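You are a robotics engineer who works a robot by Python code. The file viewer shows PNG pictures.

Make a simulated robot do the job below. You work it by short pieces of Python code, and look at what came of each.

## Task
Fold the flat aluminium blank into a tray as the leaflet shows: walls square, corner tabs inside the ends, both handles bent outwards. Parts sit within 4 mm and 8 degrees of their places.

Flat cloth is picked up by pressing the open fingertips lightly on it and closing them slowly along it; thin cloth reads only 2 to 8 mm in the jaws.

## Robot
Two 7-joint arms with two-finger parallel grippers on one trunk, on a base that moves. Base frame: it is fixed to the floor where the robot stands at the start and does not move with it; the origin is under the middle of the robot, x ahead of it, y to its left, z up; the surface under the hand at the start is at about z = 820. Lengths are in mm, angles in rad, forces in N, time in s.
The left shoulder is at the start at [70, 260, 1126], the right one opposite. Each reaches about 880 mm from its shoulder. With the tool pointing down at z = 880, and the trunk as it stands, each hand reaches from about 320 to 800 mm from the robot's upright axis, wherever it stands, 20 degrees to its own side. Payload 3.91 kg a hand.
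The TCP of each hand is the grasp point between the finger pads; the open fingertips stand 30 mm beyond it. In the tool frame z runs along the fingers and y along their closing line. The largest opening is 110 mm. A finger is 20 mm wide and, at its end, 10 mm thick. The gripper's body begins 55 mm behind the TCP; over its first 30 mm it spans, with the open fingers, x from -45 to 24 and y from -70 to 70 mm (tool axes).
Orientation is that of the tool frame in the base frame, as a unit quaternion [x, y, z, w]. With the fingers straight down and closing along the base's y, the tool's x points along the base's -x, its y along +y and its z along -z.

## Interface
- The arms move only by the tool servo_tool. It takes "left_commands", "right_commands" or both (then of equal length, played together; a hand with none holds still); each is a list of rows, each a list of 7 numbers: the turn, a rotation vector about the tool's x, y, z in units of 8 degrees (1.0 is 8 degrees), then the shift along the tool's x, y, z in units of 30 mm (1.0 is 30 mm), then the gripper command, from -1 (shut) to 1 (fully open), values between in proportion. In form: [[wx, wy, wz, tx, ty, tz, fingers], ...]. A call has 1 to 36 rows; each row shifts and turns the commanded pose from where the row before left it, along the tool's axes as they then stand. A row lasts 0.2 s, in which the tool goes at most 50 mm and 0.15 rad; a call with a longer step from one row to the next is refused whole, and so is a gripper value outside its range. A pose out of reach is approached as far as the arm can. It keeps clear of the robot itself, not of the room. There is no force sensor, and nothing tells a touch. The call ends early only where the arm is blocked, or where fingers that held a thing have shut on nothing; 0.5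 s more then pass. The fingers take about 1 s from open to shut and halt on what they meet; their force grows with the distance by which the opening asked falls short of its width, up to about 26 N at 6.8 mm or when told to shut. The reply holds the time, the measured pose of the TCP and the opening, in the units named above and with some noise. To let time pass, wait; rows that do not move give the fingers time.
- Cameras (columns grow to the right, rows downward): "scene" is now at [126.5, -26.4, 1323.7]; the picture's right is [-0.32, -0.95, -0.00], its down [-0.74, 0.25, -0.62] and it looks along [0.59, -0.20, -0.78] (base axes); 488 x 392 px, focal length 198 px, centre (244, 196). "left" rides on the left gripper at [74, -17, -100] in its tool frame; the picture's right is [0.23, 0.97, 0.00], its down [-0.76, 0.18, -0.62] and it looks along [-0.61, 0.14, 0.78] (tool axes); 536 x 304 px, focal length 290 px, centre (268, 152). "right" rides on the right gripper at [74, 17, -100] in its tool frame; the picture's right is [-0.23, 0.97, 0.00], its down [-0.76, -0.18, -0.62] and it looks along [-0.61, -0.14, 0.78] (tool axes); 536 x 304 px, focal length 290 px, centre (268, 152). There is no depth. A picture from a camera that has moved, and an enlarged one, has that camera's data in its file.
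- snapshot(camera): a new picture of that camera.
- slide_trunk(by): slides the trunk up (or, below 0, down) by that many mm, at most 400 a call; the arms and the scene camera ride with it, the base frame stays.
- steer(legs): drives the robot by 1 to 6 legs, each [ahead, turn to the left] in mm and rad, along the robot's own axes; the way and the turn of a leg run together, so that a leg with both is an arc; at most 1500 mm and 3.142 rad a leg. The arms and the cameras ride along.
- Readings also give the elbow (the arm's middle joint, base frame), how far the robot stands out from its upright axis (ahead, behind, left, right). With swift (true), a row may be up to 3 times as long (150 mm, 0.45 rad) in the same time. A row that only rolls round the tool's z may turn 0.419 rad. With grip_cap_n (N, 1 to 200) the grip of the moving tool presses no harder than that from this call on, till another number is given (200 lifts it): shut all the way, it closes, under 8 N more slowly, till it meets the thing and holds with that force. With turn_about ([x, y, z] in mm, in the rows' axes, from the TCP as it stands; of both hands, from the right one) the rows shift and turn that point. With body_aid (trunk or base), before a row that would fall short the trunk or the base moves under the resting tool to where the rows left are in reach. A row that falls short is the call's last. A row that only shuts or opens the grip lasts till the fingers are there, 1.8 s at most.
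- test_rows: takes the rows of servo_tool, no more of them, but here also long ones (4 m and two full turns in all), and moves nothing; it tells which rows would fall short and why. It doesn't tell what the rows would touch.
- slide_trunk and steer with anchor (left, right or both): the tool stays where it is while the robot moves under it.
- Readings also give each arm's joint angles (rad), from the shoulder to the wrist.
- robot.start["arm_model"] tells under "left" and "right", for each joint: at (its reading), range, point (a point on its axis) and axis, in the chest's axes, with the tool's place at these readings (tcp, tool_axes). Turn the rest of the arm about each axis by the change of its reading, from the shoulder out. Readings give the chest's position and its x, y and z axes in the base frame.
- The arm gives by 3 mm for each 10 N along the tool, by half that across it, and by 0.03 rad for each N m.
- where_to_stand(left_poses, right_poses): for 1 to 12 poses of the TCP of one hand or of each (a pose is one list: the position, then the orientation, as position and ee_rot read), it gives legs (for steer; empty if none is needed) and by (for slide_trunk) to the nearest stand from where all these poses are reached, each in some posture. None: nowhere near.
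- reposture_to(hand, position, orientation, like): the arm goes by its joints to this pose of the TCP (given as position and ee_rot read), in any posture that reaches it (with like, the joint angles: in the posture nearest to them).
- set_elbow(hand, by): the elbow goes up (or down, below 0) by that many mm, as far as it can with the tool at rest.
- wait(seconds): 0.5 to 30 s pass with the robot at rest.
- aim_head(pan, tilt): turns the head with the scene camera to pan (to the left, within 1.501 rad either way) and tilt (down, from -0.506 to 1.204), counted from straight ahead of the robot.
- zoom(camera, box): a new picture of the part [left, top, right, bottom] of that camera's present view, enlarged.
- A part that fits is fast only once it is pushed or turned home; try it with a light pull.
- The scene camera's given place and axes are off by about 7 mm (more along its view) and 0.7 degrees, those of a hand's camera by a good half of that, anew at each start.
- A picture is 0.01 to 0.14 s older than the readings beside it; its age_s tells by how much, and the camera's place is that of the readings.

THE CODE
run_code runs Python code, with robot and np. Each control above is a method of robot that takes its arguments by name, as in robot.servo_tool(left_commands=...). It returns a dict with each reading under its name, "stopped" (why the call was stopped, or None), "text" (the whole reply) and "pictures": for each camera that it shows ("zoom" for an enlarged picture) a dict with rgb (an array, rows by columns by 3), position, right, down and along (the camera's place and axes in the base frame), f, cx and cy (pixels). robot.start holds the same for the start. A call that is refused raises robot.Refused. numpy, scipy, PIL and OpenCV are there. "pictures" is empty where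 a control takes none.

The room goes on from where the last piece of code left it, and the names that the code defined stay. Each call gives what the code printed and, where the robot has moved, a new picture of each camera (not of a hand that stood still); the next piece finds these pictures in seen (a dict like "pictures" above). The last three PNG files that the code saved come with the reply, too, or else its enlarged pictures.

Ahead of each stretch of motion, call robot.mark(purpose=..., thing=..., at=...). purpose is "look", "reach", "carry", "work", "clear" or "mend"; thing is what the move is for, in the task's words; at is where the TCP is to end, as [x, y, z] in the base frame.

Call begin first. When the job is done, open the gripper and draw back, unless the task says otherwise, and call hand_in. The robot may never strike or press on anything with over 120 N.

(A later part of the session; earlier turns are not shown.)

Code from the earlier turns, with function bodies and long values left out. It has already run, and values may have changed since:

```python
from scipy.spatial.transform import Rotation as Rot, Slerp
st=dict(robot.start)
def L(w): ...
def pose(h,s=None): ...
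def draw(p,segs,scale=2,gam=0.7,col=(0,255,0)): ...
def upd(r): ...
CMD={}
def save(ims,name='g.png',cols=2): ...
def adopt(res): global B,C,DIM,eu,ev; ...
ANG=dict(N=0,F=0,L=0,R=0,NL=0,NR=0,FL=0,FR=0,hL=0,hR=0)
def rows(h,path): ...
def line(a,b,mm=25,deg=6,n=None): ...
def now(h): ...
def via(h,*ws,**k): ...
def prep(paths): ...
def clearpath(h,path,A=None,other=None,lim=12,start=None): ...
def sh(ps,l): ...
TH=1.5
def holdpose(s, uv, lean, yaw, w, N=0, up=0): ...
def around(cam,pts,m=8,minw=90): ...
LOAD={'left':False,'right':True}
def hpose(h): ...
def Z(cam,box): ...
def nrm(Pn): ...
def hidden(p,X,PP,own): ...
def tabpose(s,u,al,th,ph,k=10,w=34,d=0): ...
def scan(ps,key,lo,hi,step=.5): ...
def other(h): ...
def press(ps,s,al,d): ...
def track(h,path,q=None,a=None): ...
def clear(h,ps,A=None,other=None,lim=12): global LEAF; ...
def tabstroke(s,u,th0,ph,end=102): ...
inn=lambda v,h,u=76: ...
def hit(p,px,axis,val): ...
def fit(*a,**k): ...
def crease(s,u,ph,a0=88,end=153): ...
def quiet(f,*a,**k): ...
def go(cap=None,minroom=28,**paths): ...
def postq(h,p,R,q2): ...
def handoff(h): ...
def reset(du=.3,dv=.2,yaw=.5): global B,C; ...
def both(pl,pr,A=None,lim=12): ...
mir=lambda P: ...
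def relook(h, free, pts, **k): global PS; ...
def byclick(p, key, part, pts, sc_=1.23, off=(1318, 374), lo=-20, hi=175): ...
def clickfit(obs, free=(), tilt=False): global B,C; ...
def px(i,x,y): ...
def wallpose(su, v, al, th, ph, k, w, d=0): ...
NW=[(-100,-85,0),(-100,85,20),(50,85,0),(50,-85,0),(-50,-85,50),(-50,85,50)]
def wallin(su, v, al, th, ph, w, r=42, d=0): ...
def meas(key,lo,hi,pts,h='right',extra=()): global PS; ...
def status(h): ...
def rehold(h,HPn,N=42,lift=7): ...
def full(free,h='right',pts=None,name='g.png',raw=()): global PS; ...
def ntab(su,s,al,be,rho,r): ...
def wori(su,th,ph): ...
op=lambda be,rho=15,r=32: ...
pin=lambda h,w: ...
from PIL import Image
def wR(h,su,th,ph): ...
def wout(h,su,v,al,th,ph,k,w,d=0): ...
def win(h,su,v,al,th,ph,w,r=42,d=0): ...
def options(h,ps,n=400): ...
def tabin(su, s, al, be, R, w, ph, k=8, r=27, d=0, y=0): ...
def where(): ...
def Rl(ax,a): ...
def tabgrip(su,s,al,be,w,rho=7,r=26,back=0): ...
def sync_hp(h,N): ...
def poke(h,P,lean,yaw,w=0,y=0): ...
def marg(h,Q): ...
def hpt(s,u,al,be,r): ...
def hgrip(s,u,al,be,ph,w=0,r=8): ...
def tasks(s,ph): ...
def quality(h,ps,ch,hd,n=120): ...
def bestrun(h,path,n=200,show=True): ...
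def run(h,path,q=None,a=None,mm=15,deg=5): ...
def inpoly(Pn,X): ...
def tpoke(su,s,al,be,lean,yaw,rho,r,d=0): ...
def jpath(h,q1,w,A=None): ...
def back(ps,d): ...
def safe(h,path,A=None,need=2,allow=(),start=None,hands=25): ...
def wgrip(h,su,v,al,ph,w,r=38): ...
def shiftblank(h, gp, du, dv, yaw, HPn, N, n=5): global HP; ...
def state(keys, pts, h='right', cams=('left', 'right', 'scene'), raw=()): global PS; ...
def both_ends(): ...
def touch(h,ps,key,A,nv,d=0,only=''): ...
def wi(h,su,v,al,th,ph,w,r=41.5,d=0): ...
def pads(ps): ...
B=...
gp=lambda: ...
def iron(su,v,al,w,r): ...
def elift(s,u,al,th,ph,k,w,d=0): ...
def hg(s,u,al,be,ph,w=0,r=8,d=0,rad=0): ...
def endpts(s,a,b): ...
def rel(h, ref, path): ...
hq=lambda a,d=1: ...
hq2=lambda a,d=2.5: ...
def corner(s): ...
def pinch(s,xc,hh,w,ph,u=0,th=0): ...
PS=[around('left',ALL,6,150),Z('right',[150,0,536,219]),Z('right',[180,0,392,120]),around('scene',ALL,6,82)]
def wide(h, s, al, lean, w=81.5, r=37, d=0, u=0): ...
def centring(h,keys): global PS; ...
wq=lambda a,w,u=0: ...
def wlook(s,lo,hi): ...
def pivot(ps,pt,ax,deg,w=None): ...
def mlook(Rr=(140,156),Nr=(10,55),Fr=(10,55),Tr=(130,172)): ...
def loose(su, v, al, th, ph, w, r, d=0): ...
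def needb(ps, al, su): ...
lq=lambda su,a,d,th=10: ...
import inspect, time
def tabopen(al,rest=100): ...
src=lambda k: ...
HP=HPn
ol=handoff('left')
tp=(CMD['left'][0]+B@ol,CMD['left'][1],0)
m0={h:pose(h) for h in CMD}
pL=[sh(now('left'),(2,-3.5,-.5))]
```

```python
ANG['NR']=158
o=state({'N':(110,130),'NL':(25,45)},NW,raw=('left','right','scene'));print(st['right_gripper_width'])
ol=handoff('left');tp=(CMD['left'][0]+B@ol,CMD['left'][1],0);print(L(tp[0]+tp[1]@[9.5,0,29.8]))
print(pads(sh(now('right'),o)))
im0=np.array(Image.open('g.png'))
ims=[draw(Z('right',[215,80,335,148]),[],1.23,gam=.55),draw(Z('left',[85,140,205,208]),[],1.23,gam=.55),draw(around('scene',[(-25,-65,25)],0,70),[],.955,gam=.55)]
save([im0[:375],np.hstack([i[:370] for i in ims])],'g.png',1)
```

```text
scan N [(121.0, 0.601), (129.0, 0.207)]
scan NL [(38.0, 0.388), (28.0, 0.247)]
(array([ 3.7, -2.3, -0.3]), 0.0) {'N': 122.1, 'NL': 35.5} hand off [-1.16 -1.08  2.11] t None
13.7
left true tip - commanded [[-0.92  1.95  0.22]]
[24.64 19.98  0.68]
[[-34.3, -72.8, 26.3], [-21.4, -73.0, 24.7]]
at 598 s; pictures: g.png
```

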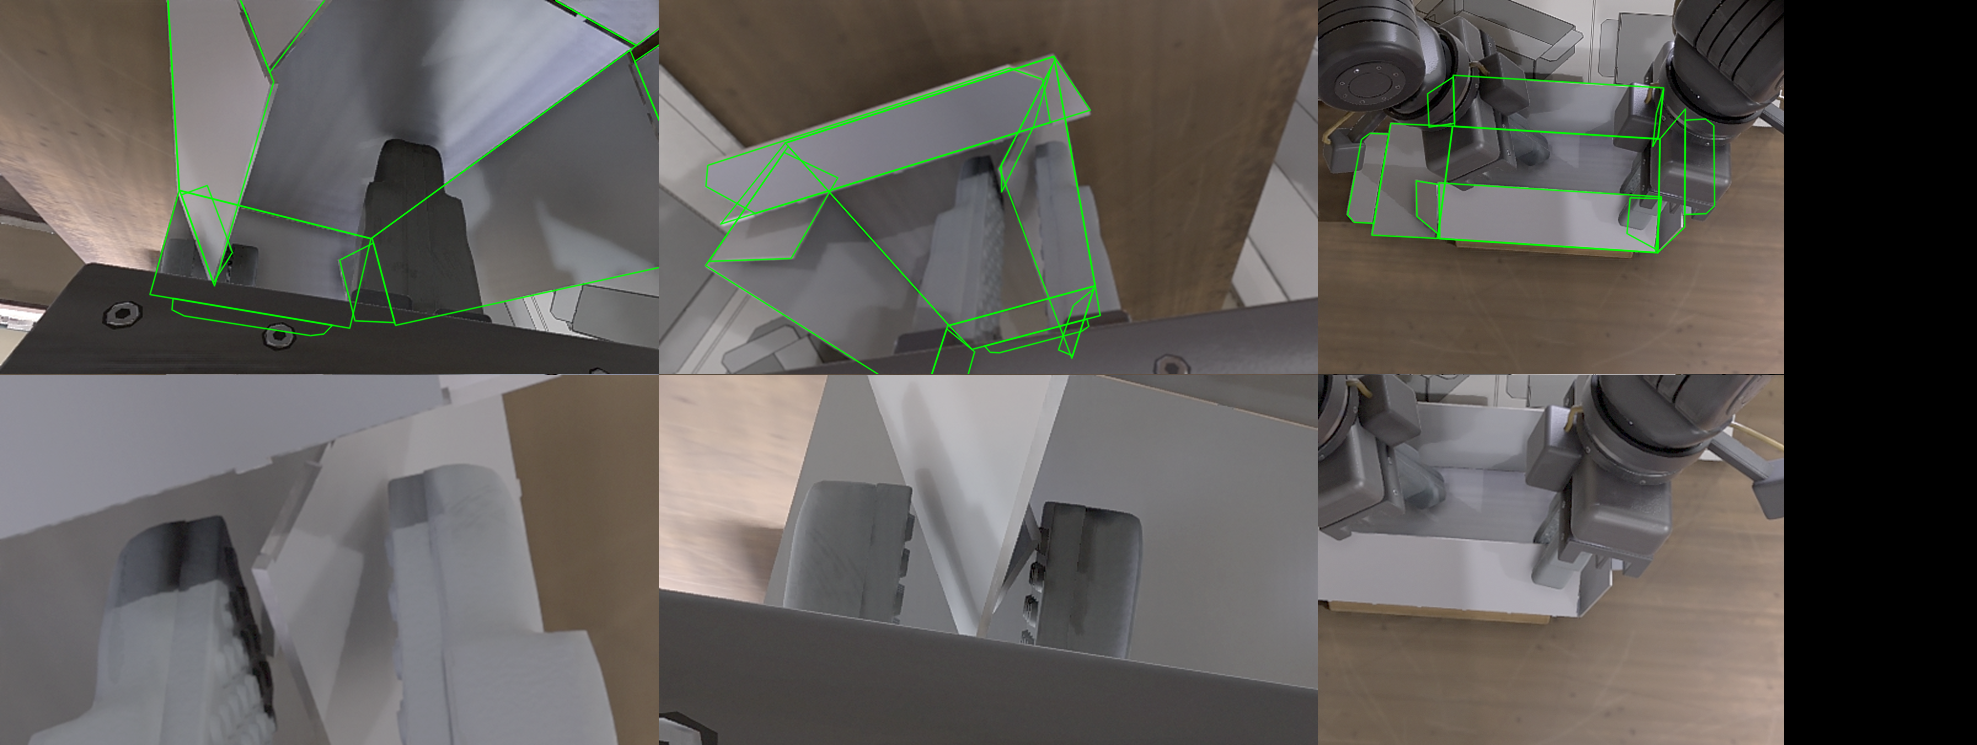

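```python
dN=holdpose(**HP,N=36)[0]-holdpose(**HP)[0]
pL=via('left',(CMD['left'][0]+dN+B@np.array([-1,1.5,0]),CMD['left'][1],0),n=3)
sqS=((-65,122,-6,13,30.5,3),(-65,124,-6,13,30.5,3.5),(-65,127,-3,16,30.5,3.5),(-64.5,130,3,20,30.5,3.5),(-64,133,8,24,30.5,3.5),(-64,138,10,27,30.5,4),(-64,143,10,27,30.5,4.5))
pR=[now('right')]+[loose(-1,v,a,th,15,w,r,d) for v,a,th,w,r,d in sqS];print([pads(p)[0] for p in pR])
robot.mark(purpose='mend',thing='near long wall: crease it again',at=loose(-1,-64,156,10,15,28,30)[0].tolist())
go(left=pL,right=pR);ANG['NR']=168
o=state({'N':(130,152),'NL':(12,32)},NW,raw=('left','right','scene'));print(st['right_gripper_width'],st['chest axes'][2])
ol=handoff('left');tp=(CMD['left'][0]+B@ol,CMD['left'][1],0);print(L(tp[0]+tp[1]@[9.5,0,29.8]))
```

```text
[[-33.1, -71.7, 24.2], [-31.7, -74.2, 23.9], [-30.4, -74.2, 23.0], [-29.2, -74.2, 22.0], [-28.0, -73.7, 20.8], [-26.9, -73.2, 19.7], [-24.9, -73.2, 17.2], [-23.1, -73.2, 14.6]]
scan N [(142.0, 0.753), (131.0, 0.229)]
scan NL [(22.0, 0.502), (29.0, 0.321), (13.0, 0.251)]
(array([ 3.2, -1.9, -0.3]), 0.3) {'N': 144.3, 'NL': 16.3} hand off [-7.17  0.19  2.96] t None
25.8 [-0.0043, 0.0018, 1.0]
left true tip - commanded [[-0.15  2.85  9.25]]
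[25.55 19.62  0.26]
at 600 s; pictures: scene, right, g.png
```

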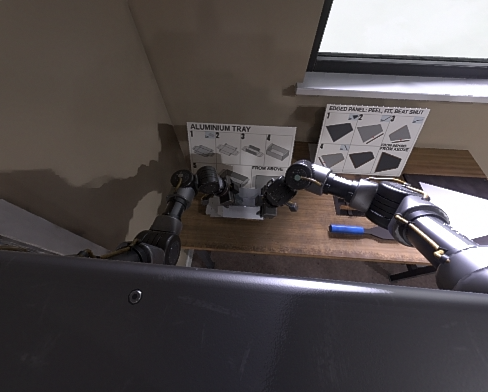

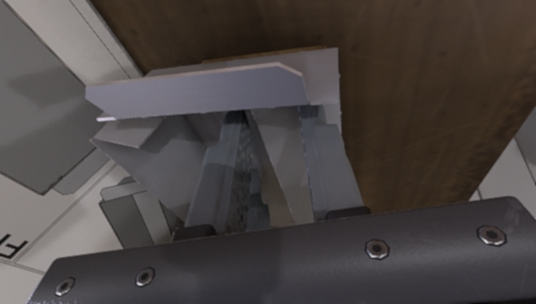

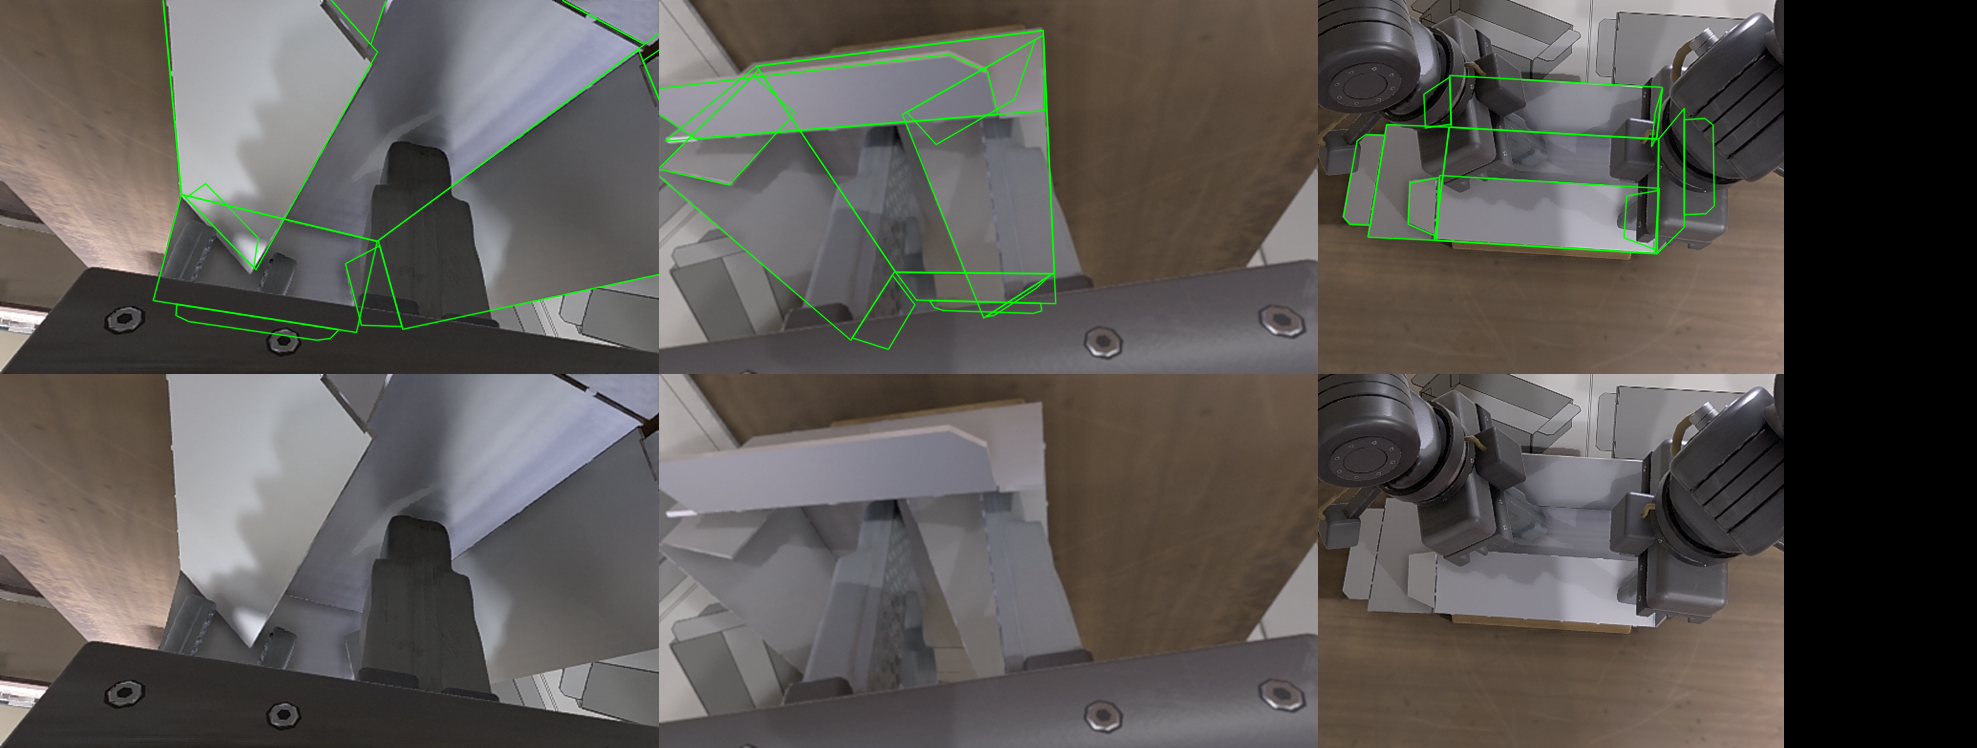

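```python
ref=loose(-1,-64,143,10,15,27,30.5,4.5)
nom=[loose(-1,-64,a,10,15,w,r,d) for a,w,r,d in ((148,27,30.5,5),(153,30,30.5,5.5),(157,30,30.5,6),(160,30,30.5,7))]
go(right=rel('right',ref,nom));upd(robot.wait(seconds=1.5));ANG['NR']=172
o=state({'N':(148,166),'NL':(4,20)},NW,raw=('left','right','scene'));print(st['right_gripper_width'],st['chest axes'][2])
print(pads(sh(now('right'),o)))
```

```text
scan N [(159.0, 0.432)]
scan NL [(12.0, 0.176)]
(array([ 4.6, -2.5, -0.3]), -0.0) {'N': 155.2, 'NL': 7.7} hand off [-5.33  0.01  7.56] t None
30.8 [-0.005, 0.0018, 1.0]
[[-25.2, -72.9, 11.4], [4.4, -72.9, 16.6]]
at 602 s; pictures: scene, right, g.png
```

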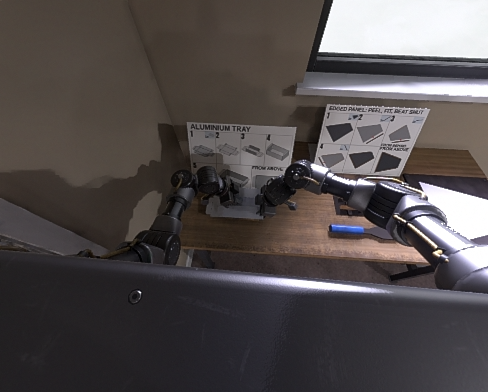

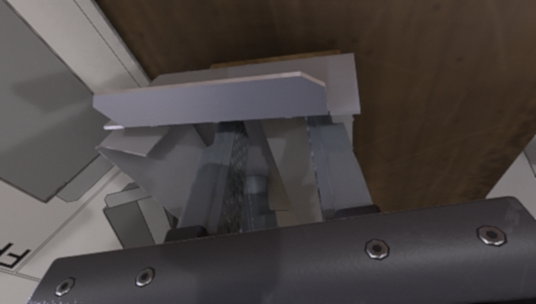

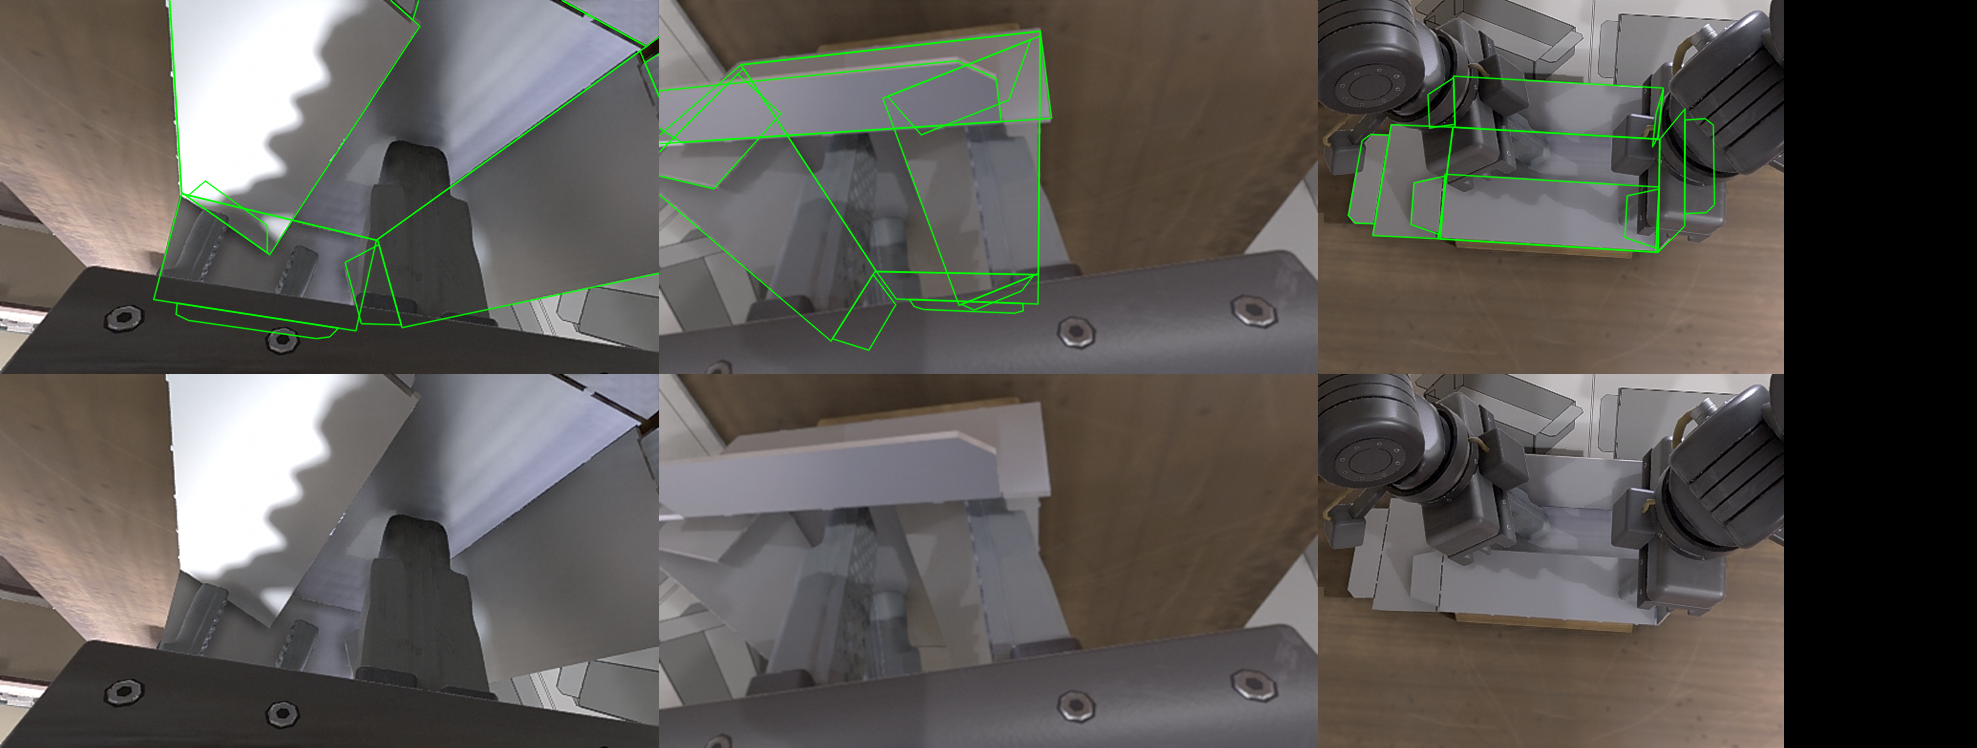

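```python
p3=sh(now('right'),(-.5,0,-3.5))
go(right=via('right',p3,n=2));upd(robot.wait(seconds=1.5))
o=state({'N':(148,166),'NL':(4,20)},NW);pk=ANG['N'];imk=np.array(Image.open('g.png'))
ref=sh(loose(-1,-64,160,10,15,30,30.5,7),(-.5,0,-3.5));print('cmd - nominal',((CMD['right'][0]-ref[0])@B).round(1))
seq=[(156,10,33,27,0,-64),(148,10,34,28,0,-64),(138,10,35,30,0,-64),(128,9,36,32,0,-63),(118,8,37,34,0,-62),(108,8,37,36,0,-61),(98,8,37,38,0,-60),(88,8,36,39,0,-59),(78,8,34,40,0,-58)]
nom=[loose(-1,v,a,th,15,w,r,d) for a,th,w,r,d,v in seq]
pa=rel('right',ref,line(ref,nom[0],n=2)+nom[1:]+[nom[-1]]*2)
go(right=pa);LOAD['right']=False
ANG.update(NR=100,NL=37)
o=state({'N':(74,98),'NR':(85,125),'NL':(20,55)},NW,'right',raw=('left','right','scene'));print(st['right_gripper_width'])
```

```text
scan N [(154.0, 0.652)]
scan NL [(10.0, 0.206)]
(array([ 4.8, -2.5, -0.3]), 0.1) {'N': 154.4, 'NL': 9.3} hand off [-4.82  0.06 10.89] t None
cmd - nominal [-1.2  0.3  0. ]
scan N [(88.0, 0.454), (82.0, 0.349), (93.0, 0.333)]
scan NR [(106.0, 0.359), (92.0, 0.275)]
scan NL [(47.0, 0.239), (25.0, 0.225), (32.0, 0.224)]
(array([ 8.1, -2.4, -0.3]), 0.3) {'N': 88.9, 'NR': 104.8, 'NL': 45.8} hand off [ 0.23 -0.04  0.25] t None
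34.1
at 607 s; pictures: scene, right, g.png
```

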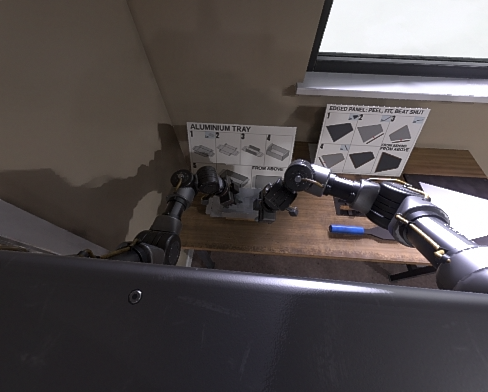

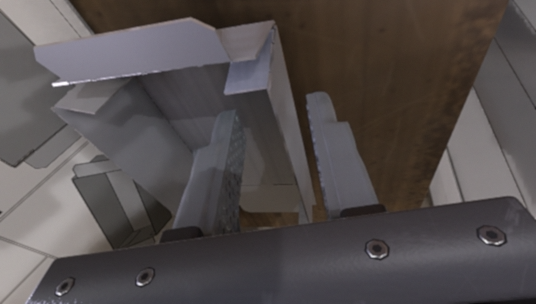

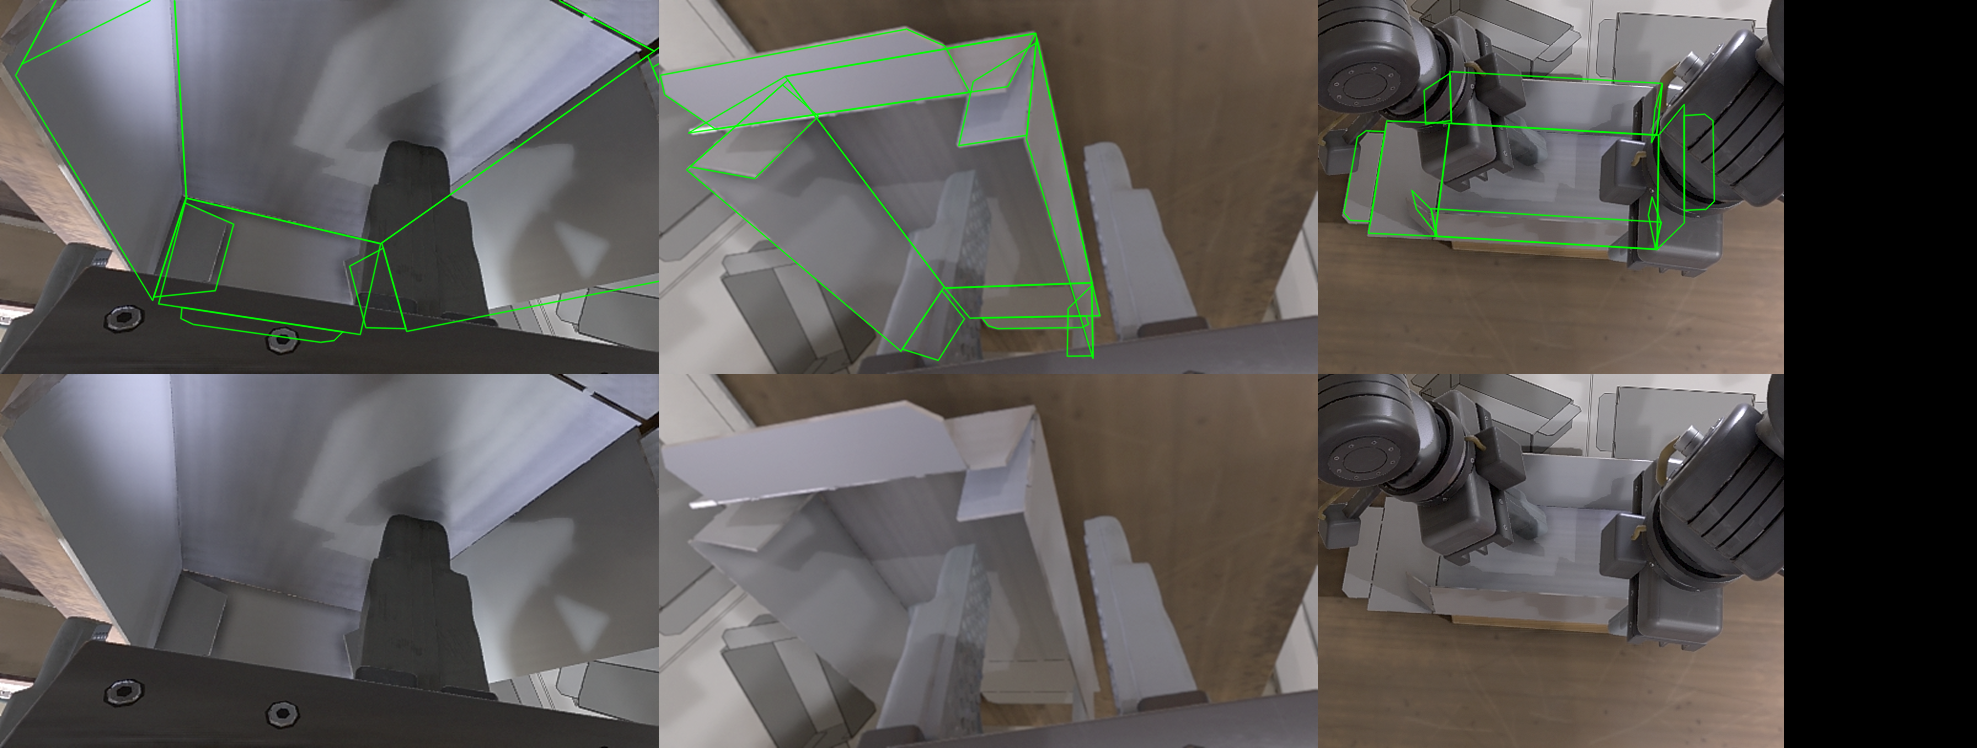

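```python
ANG['N']=85.5;ANG['NL']=40
o=full(('N','NL','NR','F','R'),'right',NW,raw=());print(where(),{k:round(v,1) for k,v in ANG.items()})
for p in PS: print(p['cam'],p.get('ve'));scan([p],'N',78,96,.5)
```

```text
fit n=164 rms 0.63 shift [ 0.1   0.29 -0.09 -0.01 -0.   -0.06] {'N': '88.3+-0.3', 'NL': '36.3+-1.3', 'NR': '104.1+-0.7', 'F': '66.2+-0.7', 'R': '72.8+-0.2'}
   left 24 [-0.02  0.19 -0.33  0.14  0.13  0.08]
   right 84 [-0.73  1.27 -1.43  0.07 -0.06  0.07]
   scene 56 [-0.04  0.03 -0.02 -0.04 -0.07  0.02]
   from start [ 4.34 -1.33 -0.39] 0.08
right true tip - commanded [[-4.28  0.89 -0.07]]
(array([ 4.3, -1.3, -0.3]), 0.1) {'N': 88.3, 'F': 66.2, 'L': -2, 'R': 72.8, 'NL': 36.3, 'NR': 104.1, 'FL': 41.7, 'FR': 103.0, 'hL': 0, 'hR': 59.4}
left [-0.02  0.19 -0.33  0.14  0.13  0.08]
scan N [(88.5, 0.243), (87.0, 0.175), (90.0, 0.16)]
right [-0.73  1.27 -1.43  0.07 -0.06  0.07]
scan N [(88.5, 0.231), (81.5, 0.102)]
scene [-0.04  0.03 -0.02 -0.04 -0.07  0.02]
scan N [(88.5, 0.147), (94.0, 0.084), (80.0, 0.071)]
at 607 s; pictures: g.png
```

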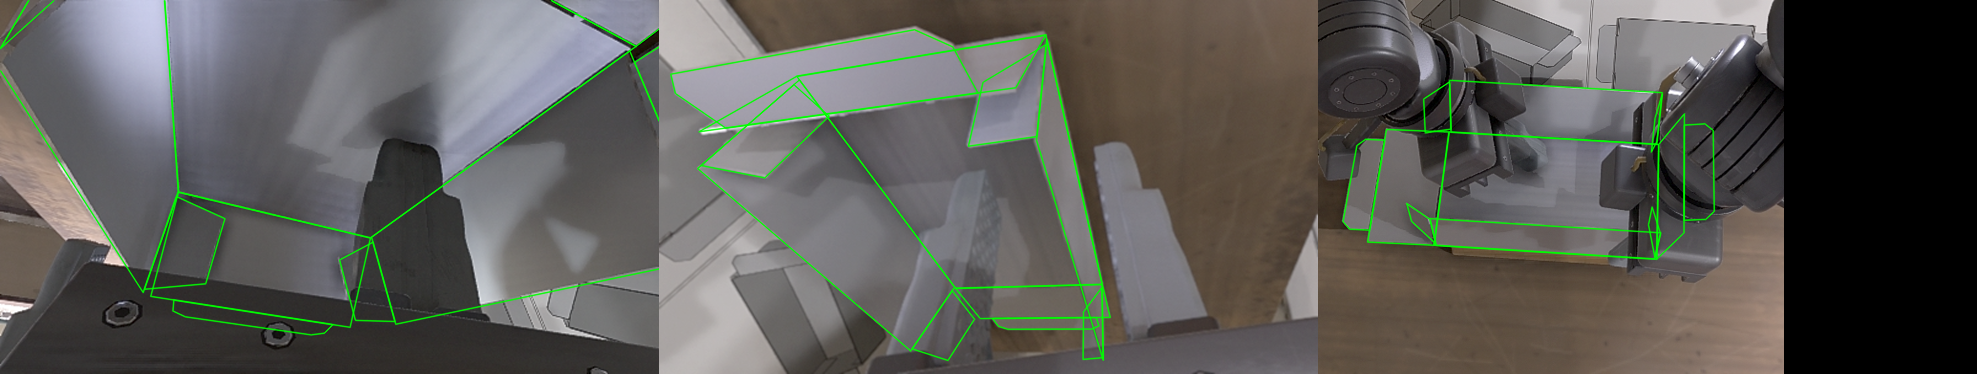

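```python
CMD['right']=(CMD['right'][0]+B@(.9*o),CMD['right'][1])
def pinchA(s,xc,hh,w,ph,al,u=0,th=0): return pivot(pinch(s,xc,hh,w,ph,u,th),(0,s*DIM[1],-TH/2),'x',-s*(90-al))
nomN=[wi('right',-1,-64,a,8,15,w,d=1.2 if a<88 else -.5) for a,w in ((89,26),(82,21),(75,17),(69,16),(63,16))]
print([clear('right',ps,{'N':a},other('right'),10) for ps,a in zip(nomN,(89,82,75,69,63))])
r0=wi('right',-1,-64,76,8,15,20);a1=sh(r0,(2,-3,26))
for ph_ in (0,8,15,22,31):
    hov=pinchA(-1,5,72,20,ph_,73);m=sh(line(a1,hov,n=2)[0],(0,4,14))
    pR=[r0]+line(r0,a1,n=2)+line(a1,m,deg=8)+line(m,hov,deg=8)
    print(ph_,len(pR),run('right',nomN+pR),run('right',nomN+pR+[pinchA(-1,3,31,5,ph_,73),pinchA(-1,3,31,5,ph_,98)]),clearpath('right',pR,{'N':68},other('right'),start=r0))
```

```text
[{'tip-1:N': 0.5}, {'tip-1:N': -0.3}, {'tip-1:N': -0.7}, {'tip-1:N': -0.7}, {'tip-1:N': -0.7}]
0 15 (0.06, 200, array([ 0.88,  0.29, -1.06,  1.34, -1.4 , -0.5 ,  2.3 ])) (0.03, 200, array([ 1.07, -0.06, -1.52,  0.92, -1.44, -0.52,  2.52])) {'tip+1:N': 9.4, 'tip-1:N': 5.8, 'tip-1:NR': 10.8, 'tip-1:hR': 10.2}
8 15 (0.12, 200, array([ 0.81,  0.34, -1.05,  1.5 , -1.32, -0.64,  2.34])) (0.03, 200, array([ 1.02, -0.  , -1.49,  1.11, -1.44, -0.71,  2.62])) {'tip+1:N': 9.4, 'tip-1:N': 5.8, 'tip-1:NR': 10.8, 'tip-1:hR': 10.2}
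15 15 (0.18, 200, array([ 0.75,  0.38, -1.04,  1.62, -1.22, -0.77,  2.32])) (0.03, 200, array([ 0.97,  0.03, -1.46,  1.23, -1.44, -0.89,  2.66])) {'tip+1:N': 9.4, 'tip-1:N': 5.8, 'tip-1:NR': 10.8, 'tip-1:hR': 10.1}
22 15 (0.18, 200, array([ 0.67,  0.41, -1.03,  1.72, -1.08, -0.91,  2.24])) (0.03, 200, array([ 0.67,  0.04, -1.  ,  1.32, -1.44, -1.38,  2.32])) {'tip+1:N': 9.4, 'tip-1:N': 5.8, 'tip-1:NR': 10.8, 'tip-1:hR': 10.0}
31 15 (0.18, 200, array([ 0.55,  0.45, -1.05,  1.82, -0.71, -1.06,  1.95])) (0.18, 200, array([ 0.58,  0.18, -1.15,  1.55, -0.7 , -1.49,  1.76])) {'tip+1:N': 9.4, 'tip-1:N': 5.8, 'tip-1:NR': 10.8, 'tip-1:hR': 10.0}
at 607 s; pictures: none, as the robot has not moved
```

```python
phB=12
robot.mark(purpose='work',thing='near long wall: lean it out so the left end can pass',at=nomN[-1][0].tolist())
go(right=nomN);upd(robot.wait(seconds=1.2));ANG['N']=68
hov=pinchA(-1,5,72,20,phB,73);m=sh(line(a1,hov,n=2)[0],(0,4,14))
pR=[r0]+line(r0,a1,n=2)+line(a1,m,deg=8)+line(m,hov,deg=8);safe('right',pR,start=r0,need=3)
robot.mark(purpose='reach',thing='right handle',at=hov[0].tolist())
go(right=pR)
o=state({'R':(66,80),'hR':(54,68),'N':(60,76)},endpts(-1,73,62),raw=('left','right','scene'));print(st['right_gripper_width'],st['right_joint angles'])
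```

```text
right {'tip-1:N': 5.8, 'tip+1:N': 9.4}
scan R [(73.0, 0.422), (79.0, 0.198)]
scan hR [(63.0, 0.485)]
scan N [(69.0, 0.286), (66.0, 0.278), (74.0, 0.215)]
(array([ 6.9, -2.1, -0.3]), 0.1) {'R': 73.9, 'hR': 64.7, 'N': 67.5} hand off [-0.15 -0.15 -0.13] t None
20.4 [0.808, 0.386, -1.126, 1.592, -1.215, -0.691, 2.368]
at 613 s; pictures: scene, right, g.png
```

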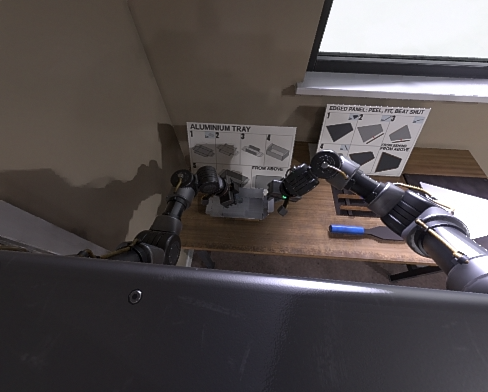

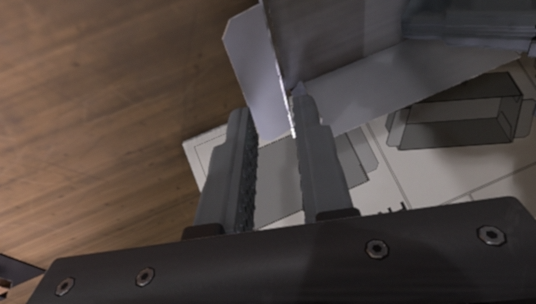

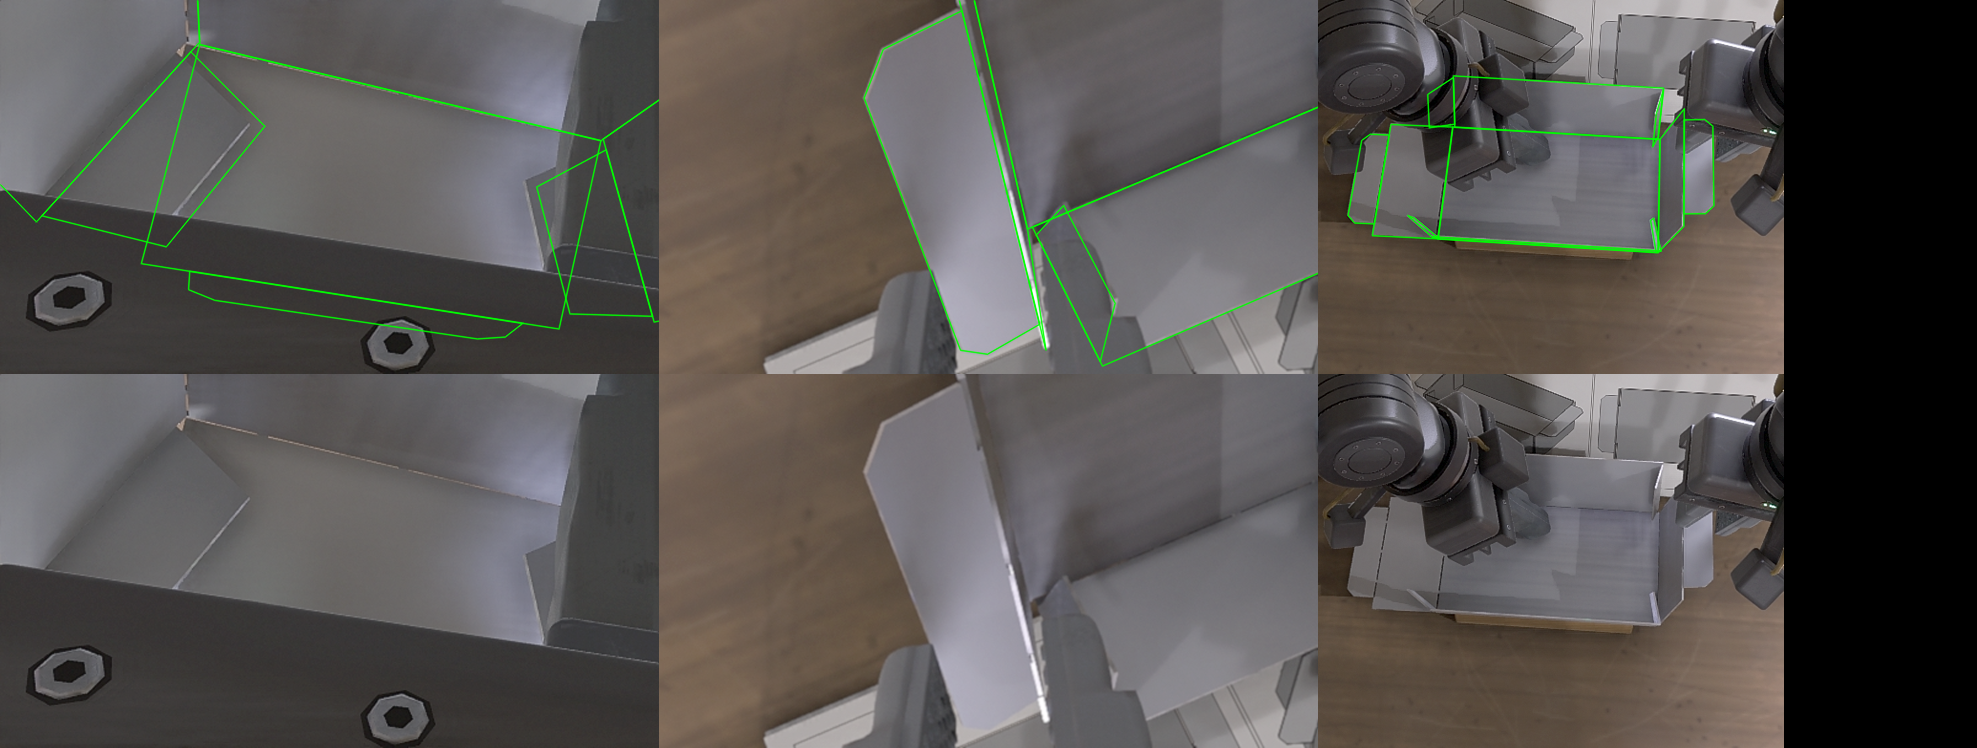

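```python
o=full(('R','hR','N'),'right',endpts(-1,73,62));print(where())
CMD['right']=(CMD['right'][0]+B@(.9*o),CMD['right'][1]);aR=ANG['R']
pq=lambda xc,hh,w,al=None,s=-1:pinchA(s,xc,hh,w,phB,al or aR)
pR=[pq(4.5,65,20),pq(4.5,60,20),pq(5.3,56,20),pq(5.8,52,20),pq(5.8,48,20),pq(5.3,44,20)]
robot.mark(purpose='work',thing='right handle',at=pq(3,31,6)[0].tolist())
go(right=pR);LOAD['right']=True
o=state({'R':(60,84),'hR':(85,120)},endpts(-1,73,90),raw=('left','right','scene'));print(st['right_gripper_width'])
```

```text
Traceback (most recent call last):
  File "code217", line 1, in <module>
    o=full(('R','hR','N'),'right',endpts(-1,73,62));print(where())
  File "code86", line 4, in full
    pts=pts or NW;ld=dict(LOAD);LOAD[h]=True
        ^^^^^^^^^
ValueError: The truth value of an array with more than one element is ambiguous. Use a.any() or a.all()
at 613 s; pictures: none, as the robot has not moved
```

```python
o=full(('R','hR','N'),'right',list(endpts(-1,73,62)));print(where())
assert np.abs(o).max()<5
CMD['right']=(CMD['right'][0]+B@(.9*o),CMD['right'][1]);aR=ANG['R']
pq=lambda xc,hh,w,al=None,s=-1:pinchA(s,xc,hh,w,phB,al or aR)
pR=[pq(4.5,65,20),pq(4.5,60,20),pq(5.3,56,20),pq(5.8,52,20),pq(5.8,48,20),pq(5.3,44,20)]
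robot.mark(purpose='work',thing='right handle',at=pq(3,31,6)[0].tolist())
go(right=pR);LOAD['right']=True
o=state({'R':(60,84),'hR':(85,120)},endpts(-1,73,90),raw=('left','right','scene'));print(st['right_gripper_width'])
```

```text
fit n=135 rms 0.49 shift [ 0.1   0.39  0.01 -0.    0.    0.07] {'R': '73.9+-0.4', 'hR': '62.1+-2.8', 'N': '67.6+-0.3'}
   left 5 [ 0.64  0.02  0.29 -0.    0.04  0.  ]
   right 23 [ 0.21 -0.39 -0.01  0.01 -0.04  0.07]
   scene 107 [ 0.04  0.05 -0.03 -0.05  0.02 -0.06]
   from start [ 4.54 -2.91 -0.29] 0.11
right true tip - commanded [[-1.33 -0.59 -2.4 ]]
(array([ 4.5, -2.9, -0.3]), 0.1)
scan R [(72.0, 0.573)]
scan hR [(100.0, 0.803), (88.0, 0.454)]
(array([ 4.7, -3.1, -0.3]), 0.0) {'R': 72.6, 'hR': 99.8} hand off [ 1.81 -2.09  4.09] t None
20.5
at 615 s; pictures: scene, right, g.png
```

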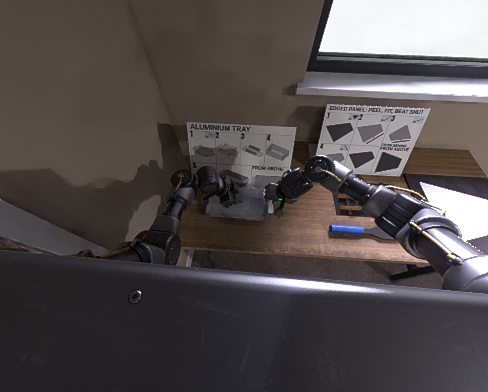

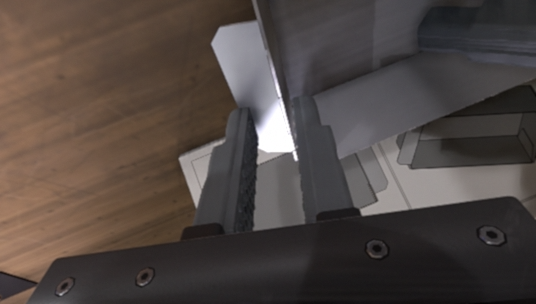

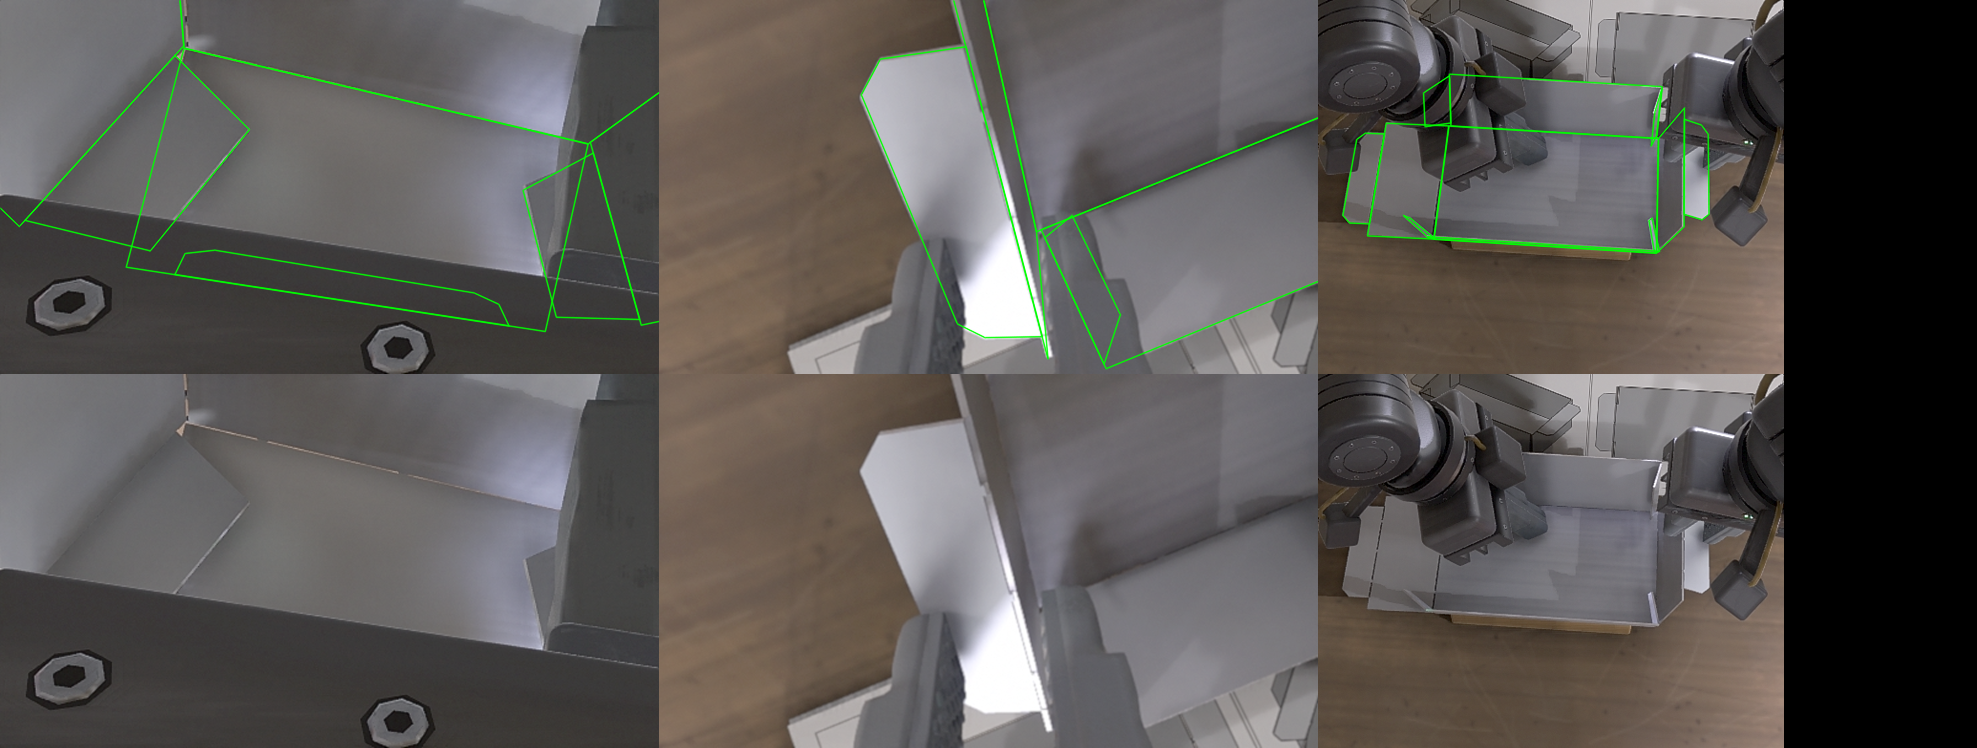

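```python
ref=pq(5.3,44,20)
nom=[pq(5.7,39.5,17),pq(5.1,35.5,14),pq(4.2,32,10.9)]
go(right=rel('right',ref,nom))
o=state({'R':(62,84),'hR':(125,160)},endpts(-1,73,120),raw=('left','right','scene'));print(st['right_gripper_width'])
```

```text
scan R [(71.0, 0.381), (74.0, 0.37), (76.0, 0.314)]
scan hR [(145.0, 0.449), (143.0, 0.434), (128.0, 0.138)]
(array([ 4.6, -4.3, -0.3]), 0.1) {'R': 74.3, 'hR': 140.6} hand off [ 2.64 -3.56  3.55] t None
12.3
at 616 s; pictures: scene, right, g.png
```

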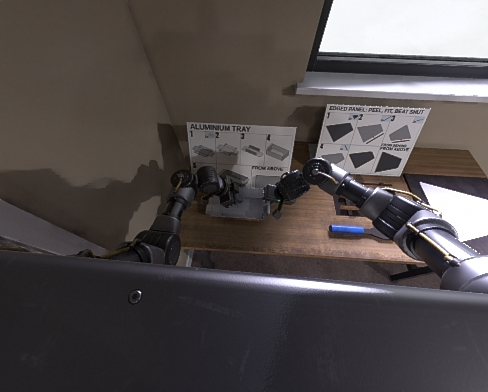

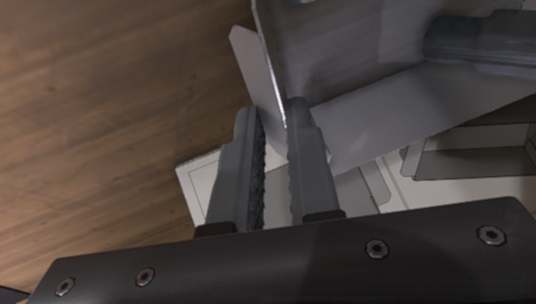

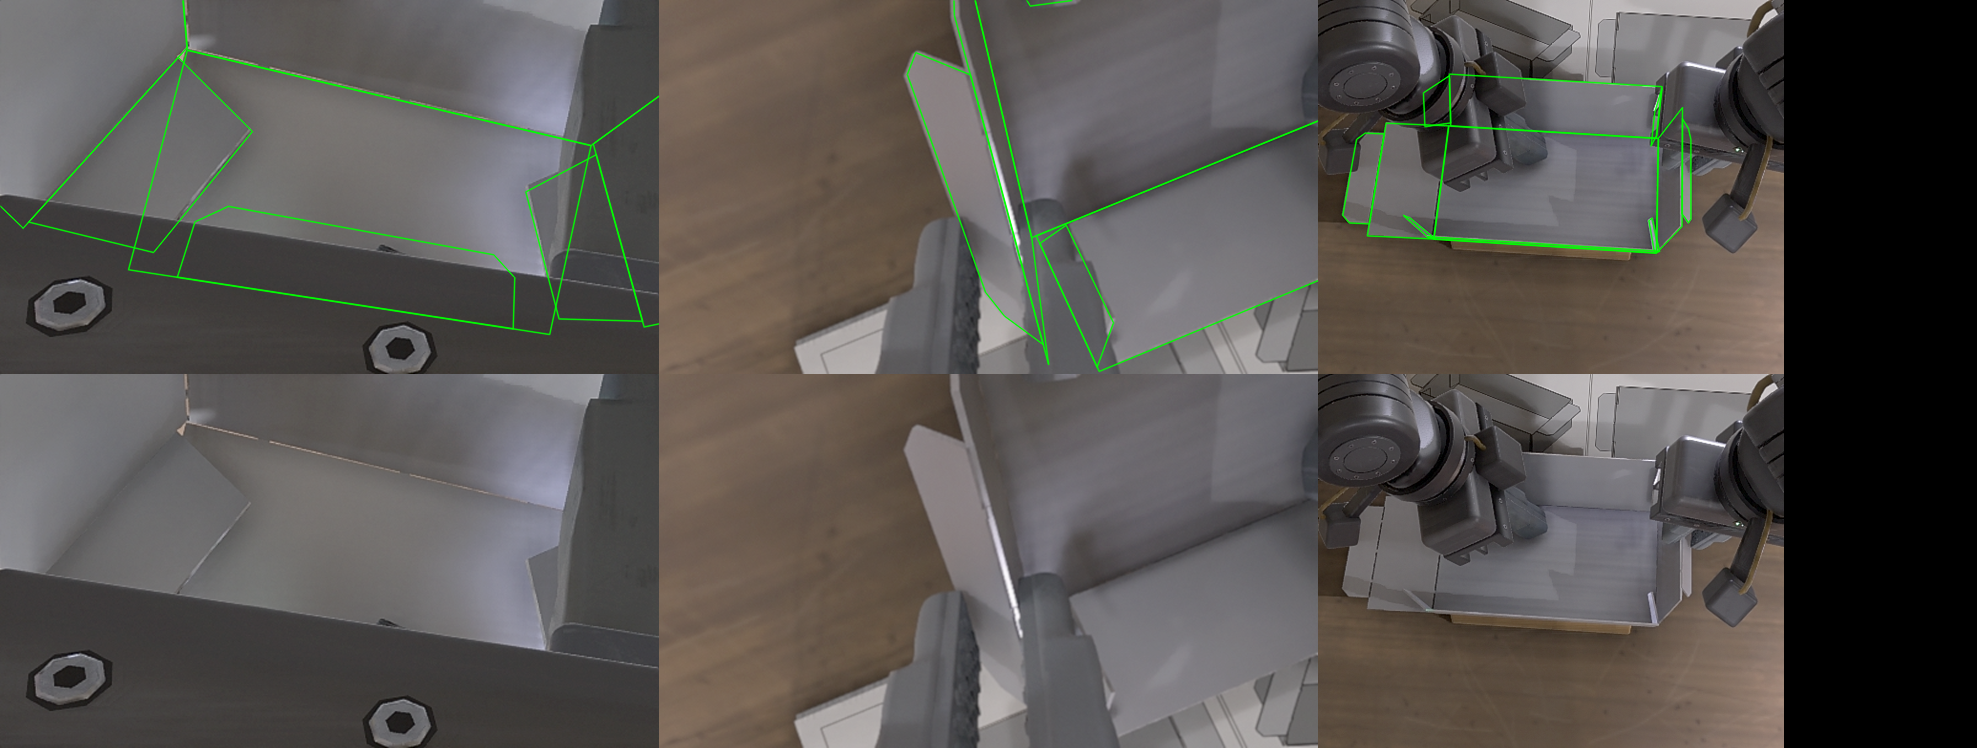

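```python
ref=pq(4.2,32,10.9)
nom=[pq(3.3,31,6.2),pq(2.6,30.3,6.2)]
go(right=rel('right',ref,nom));upd(robot.wait(seconds=.8))
o=state({'R':(66,84),'hR':(146,174)},endpts(-1,73,150),raw=('left','right','scene'));print(st['right_gripper_width'])
```

```text
scan R [(83.0, 0.343), (81.0, 0.326), (79.0, 0.311)]
scan hR [(157.0, 0.324), (160.0, 0.318), (164.0, 0.296)]
(array([ 4.8, -3.9, -0.3]), -0.1) {'R': 74.3, 'hR': 174.6} hand off [ 2.34 -5.64  4.85] t None
11.4
at 618 s; pictures: scene, g.png
```

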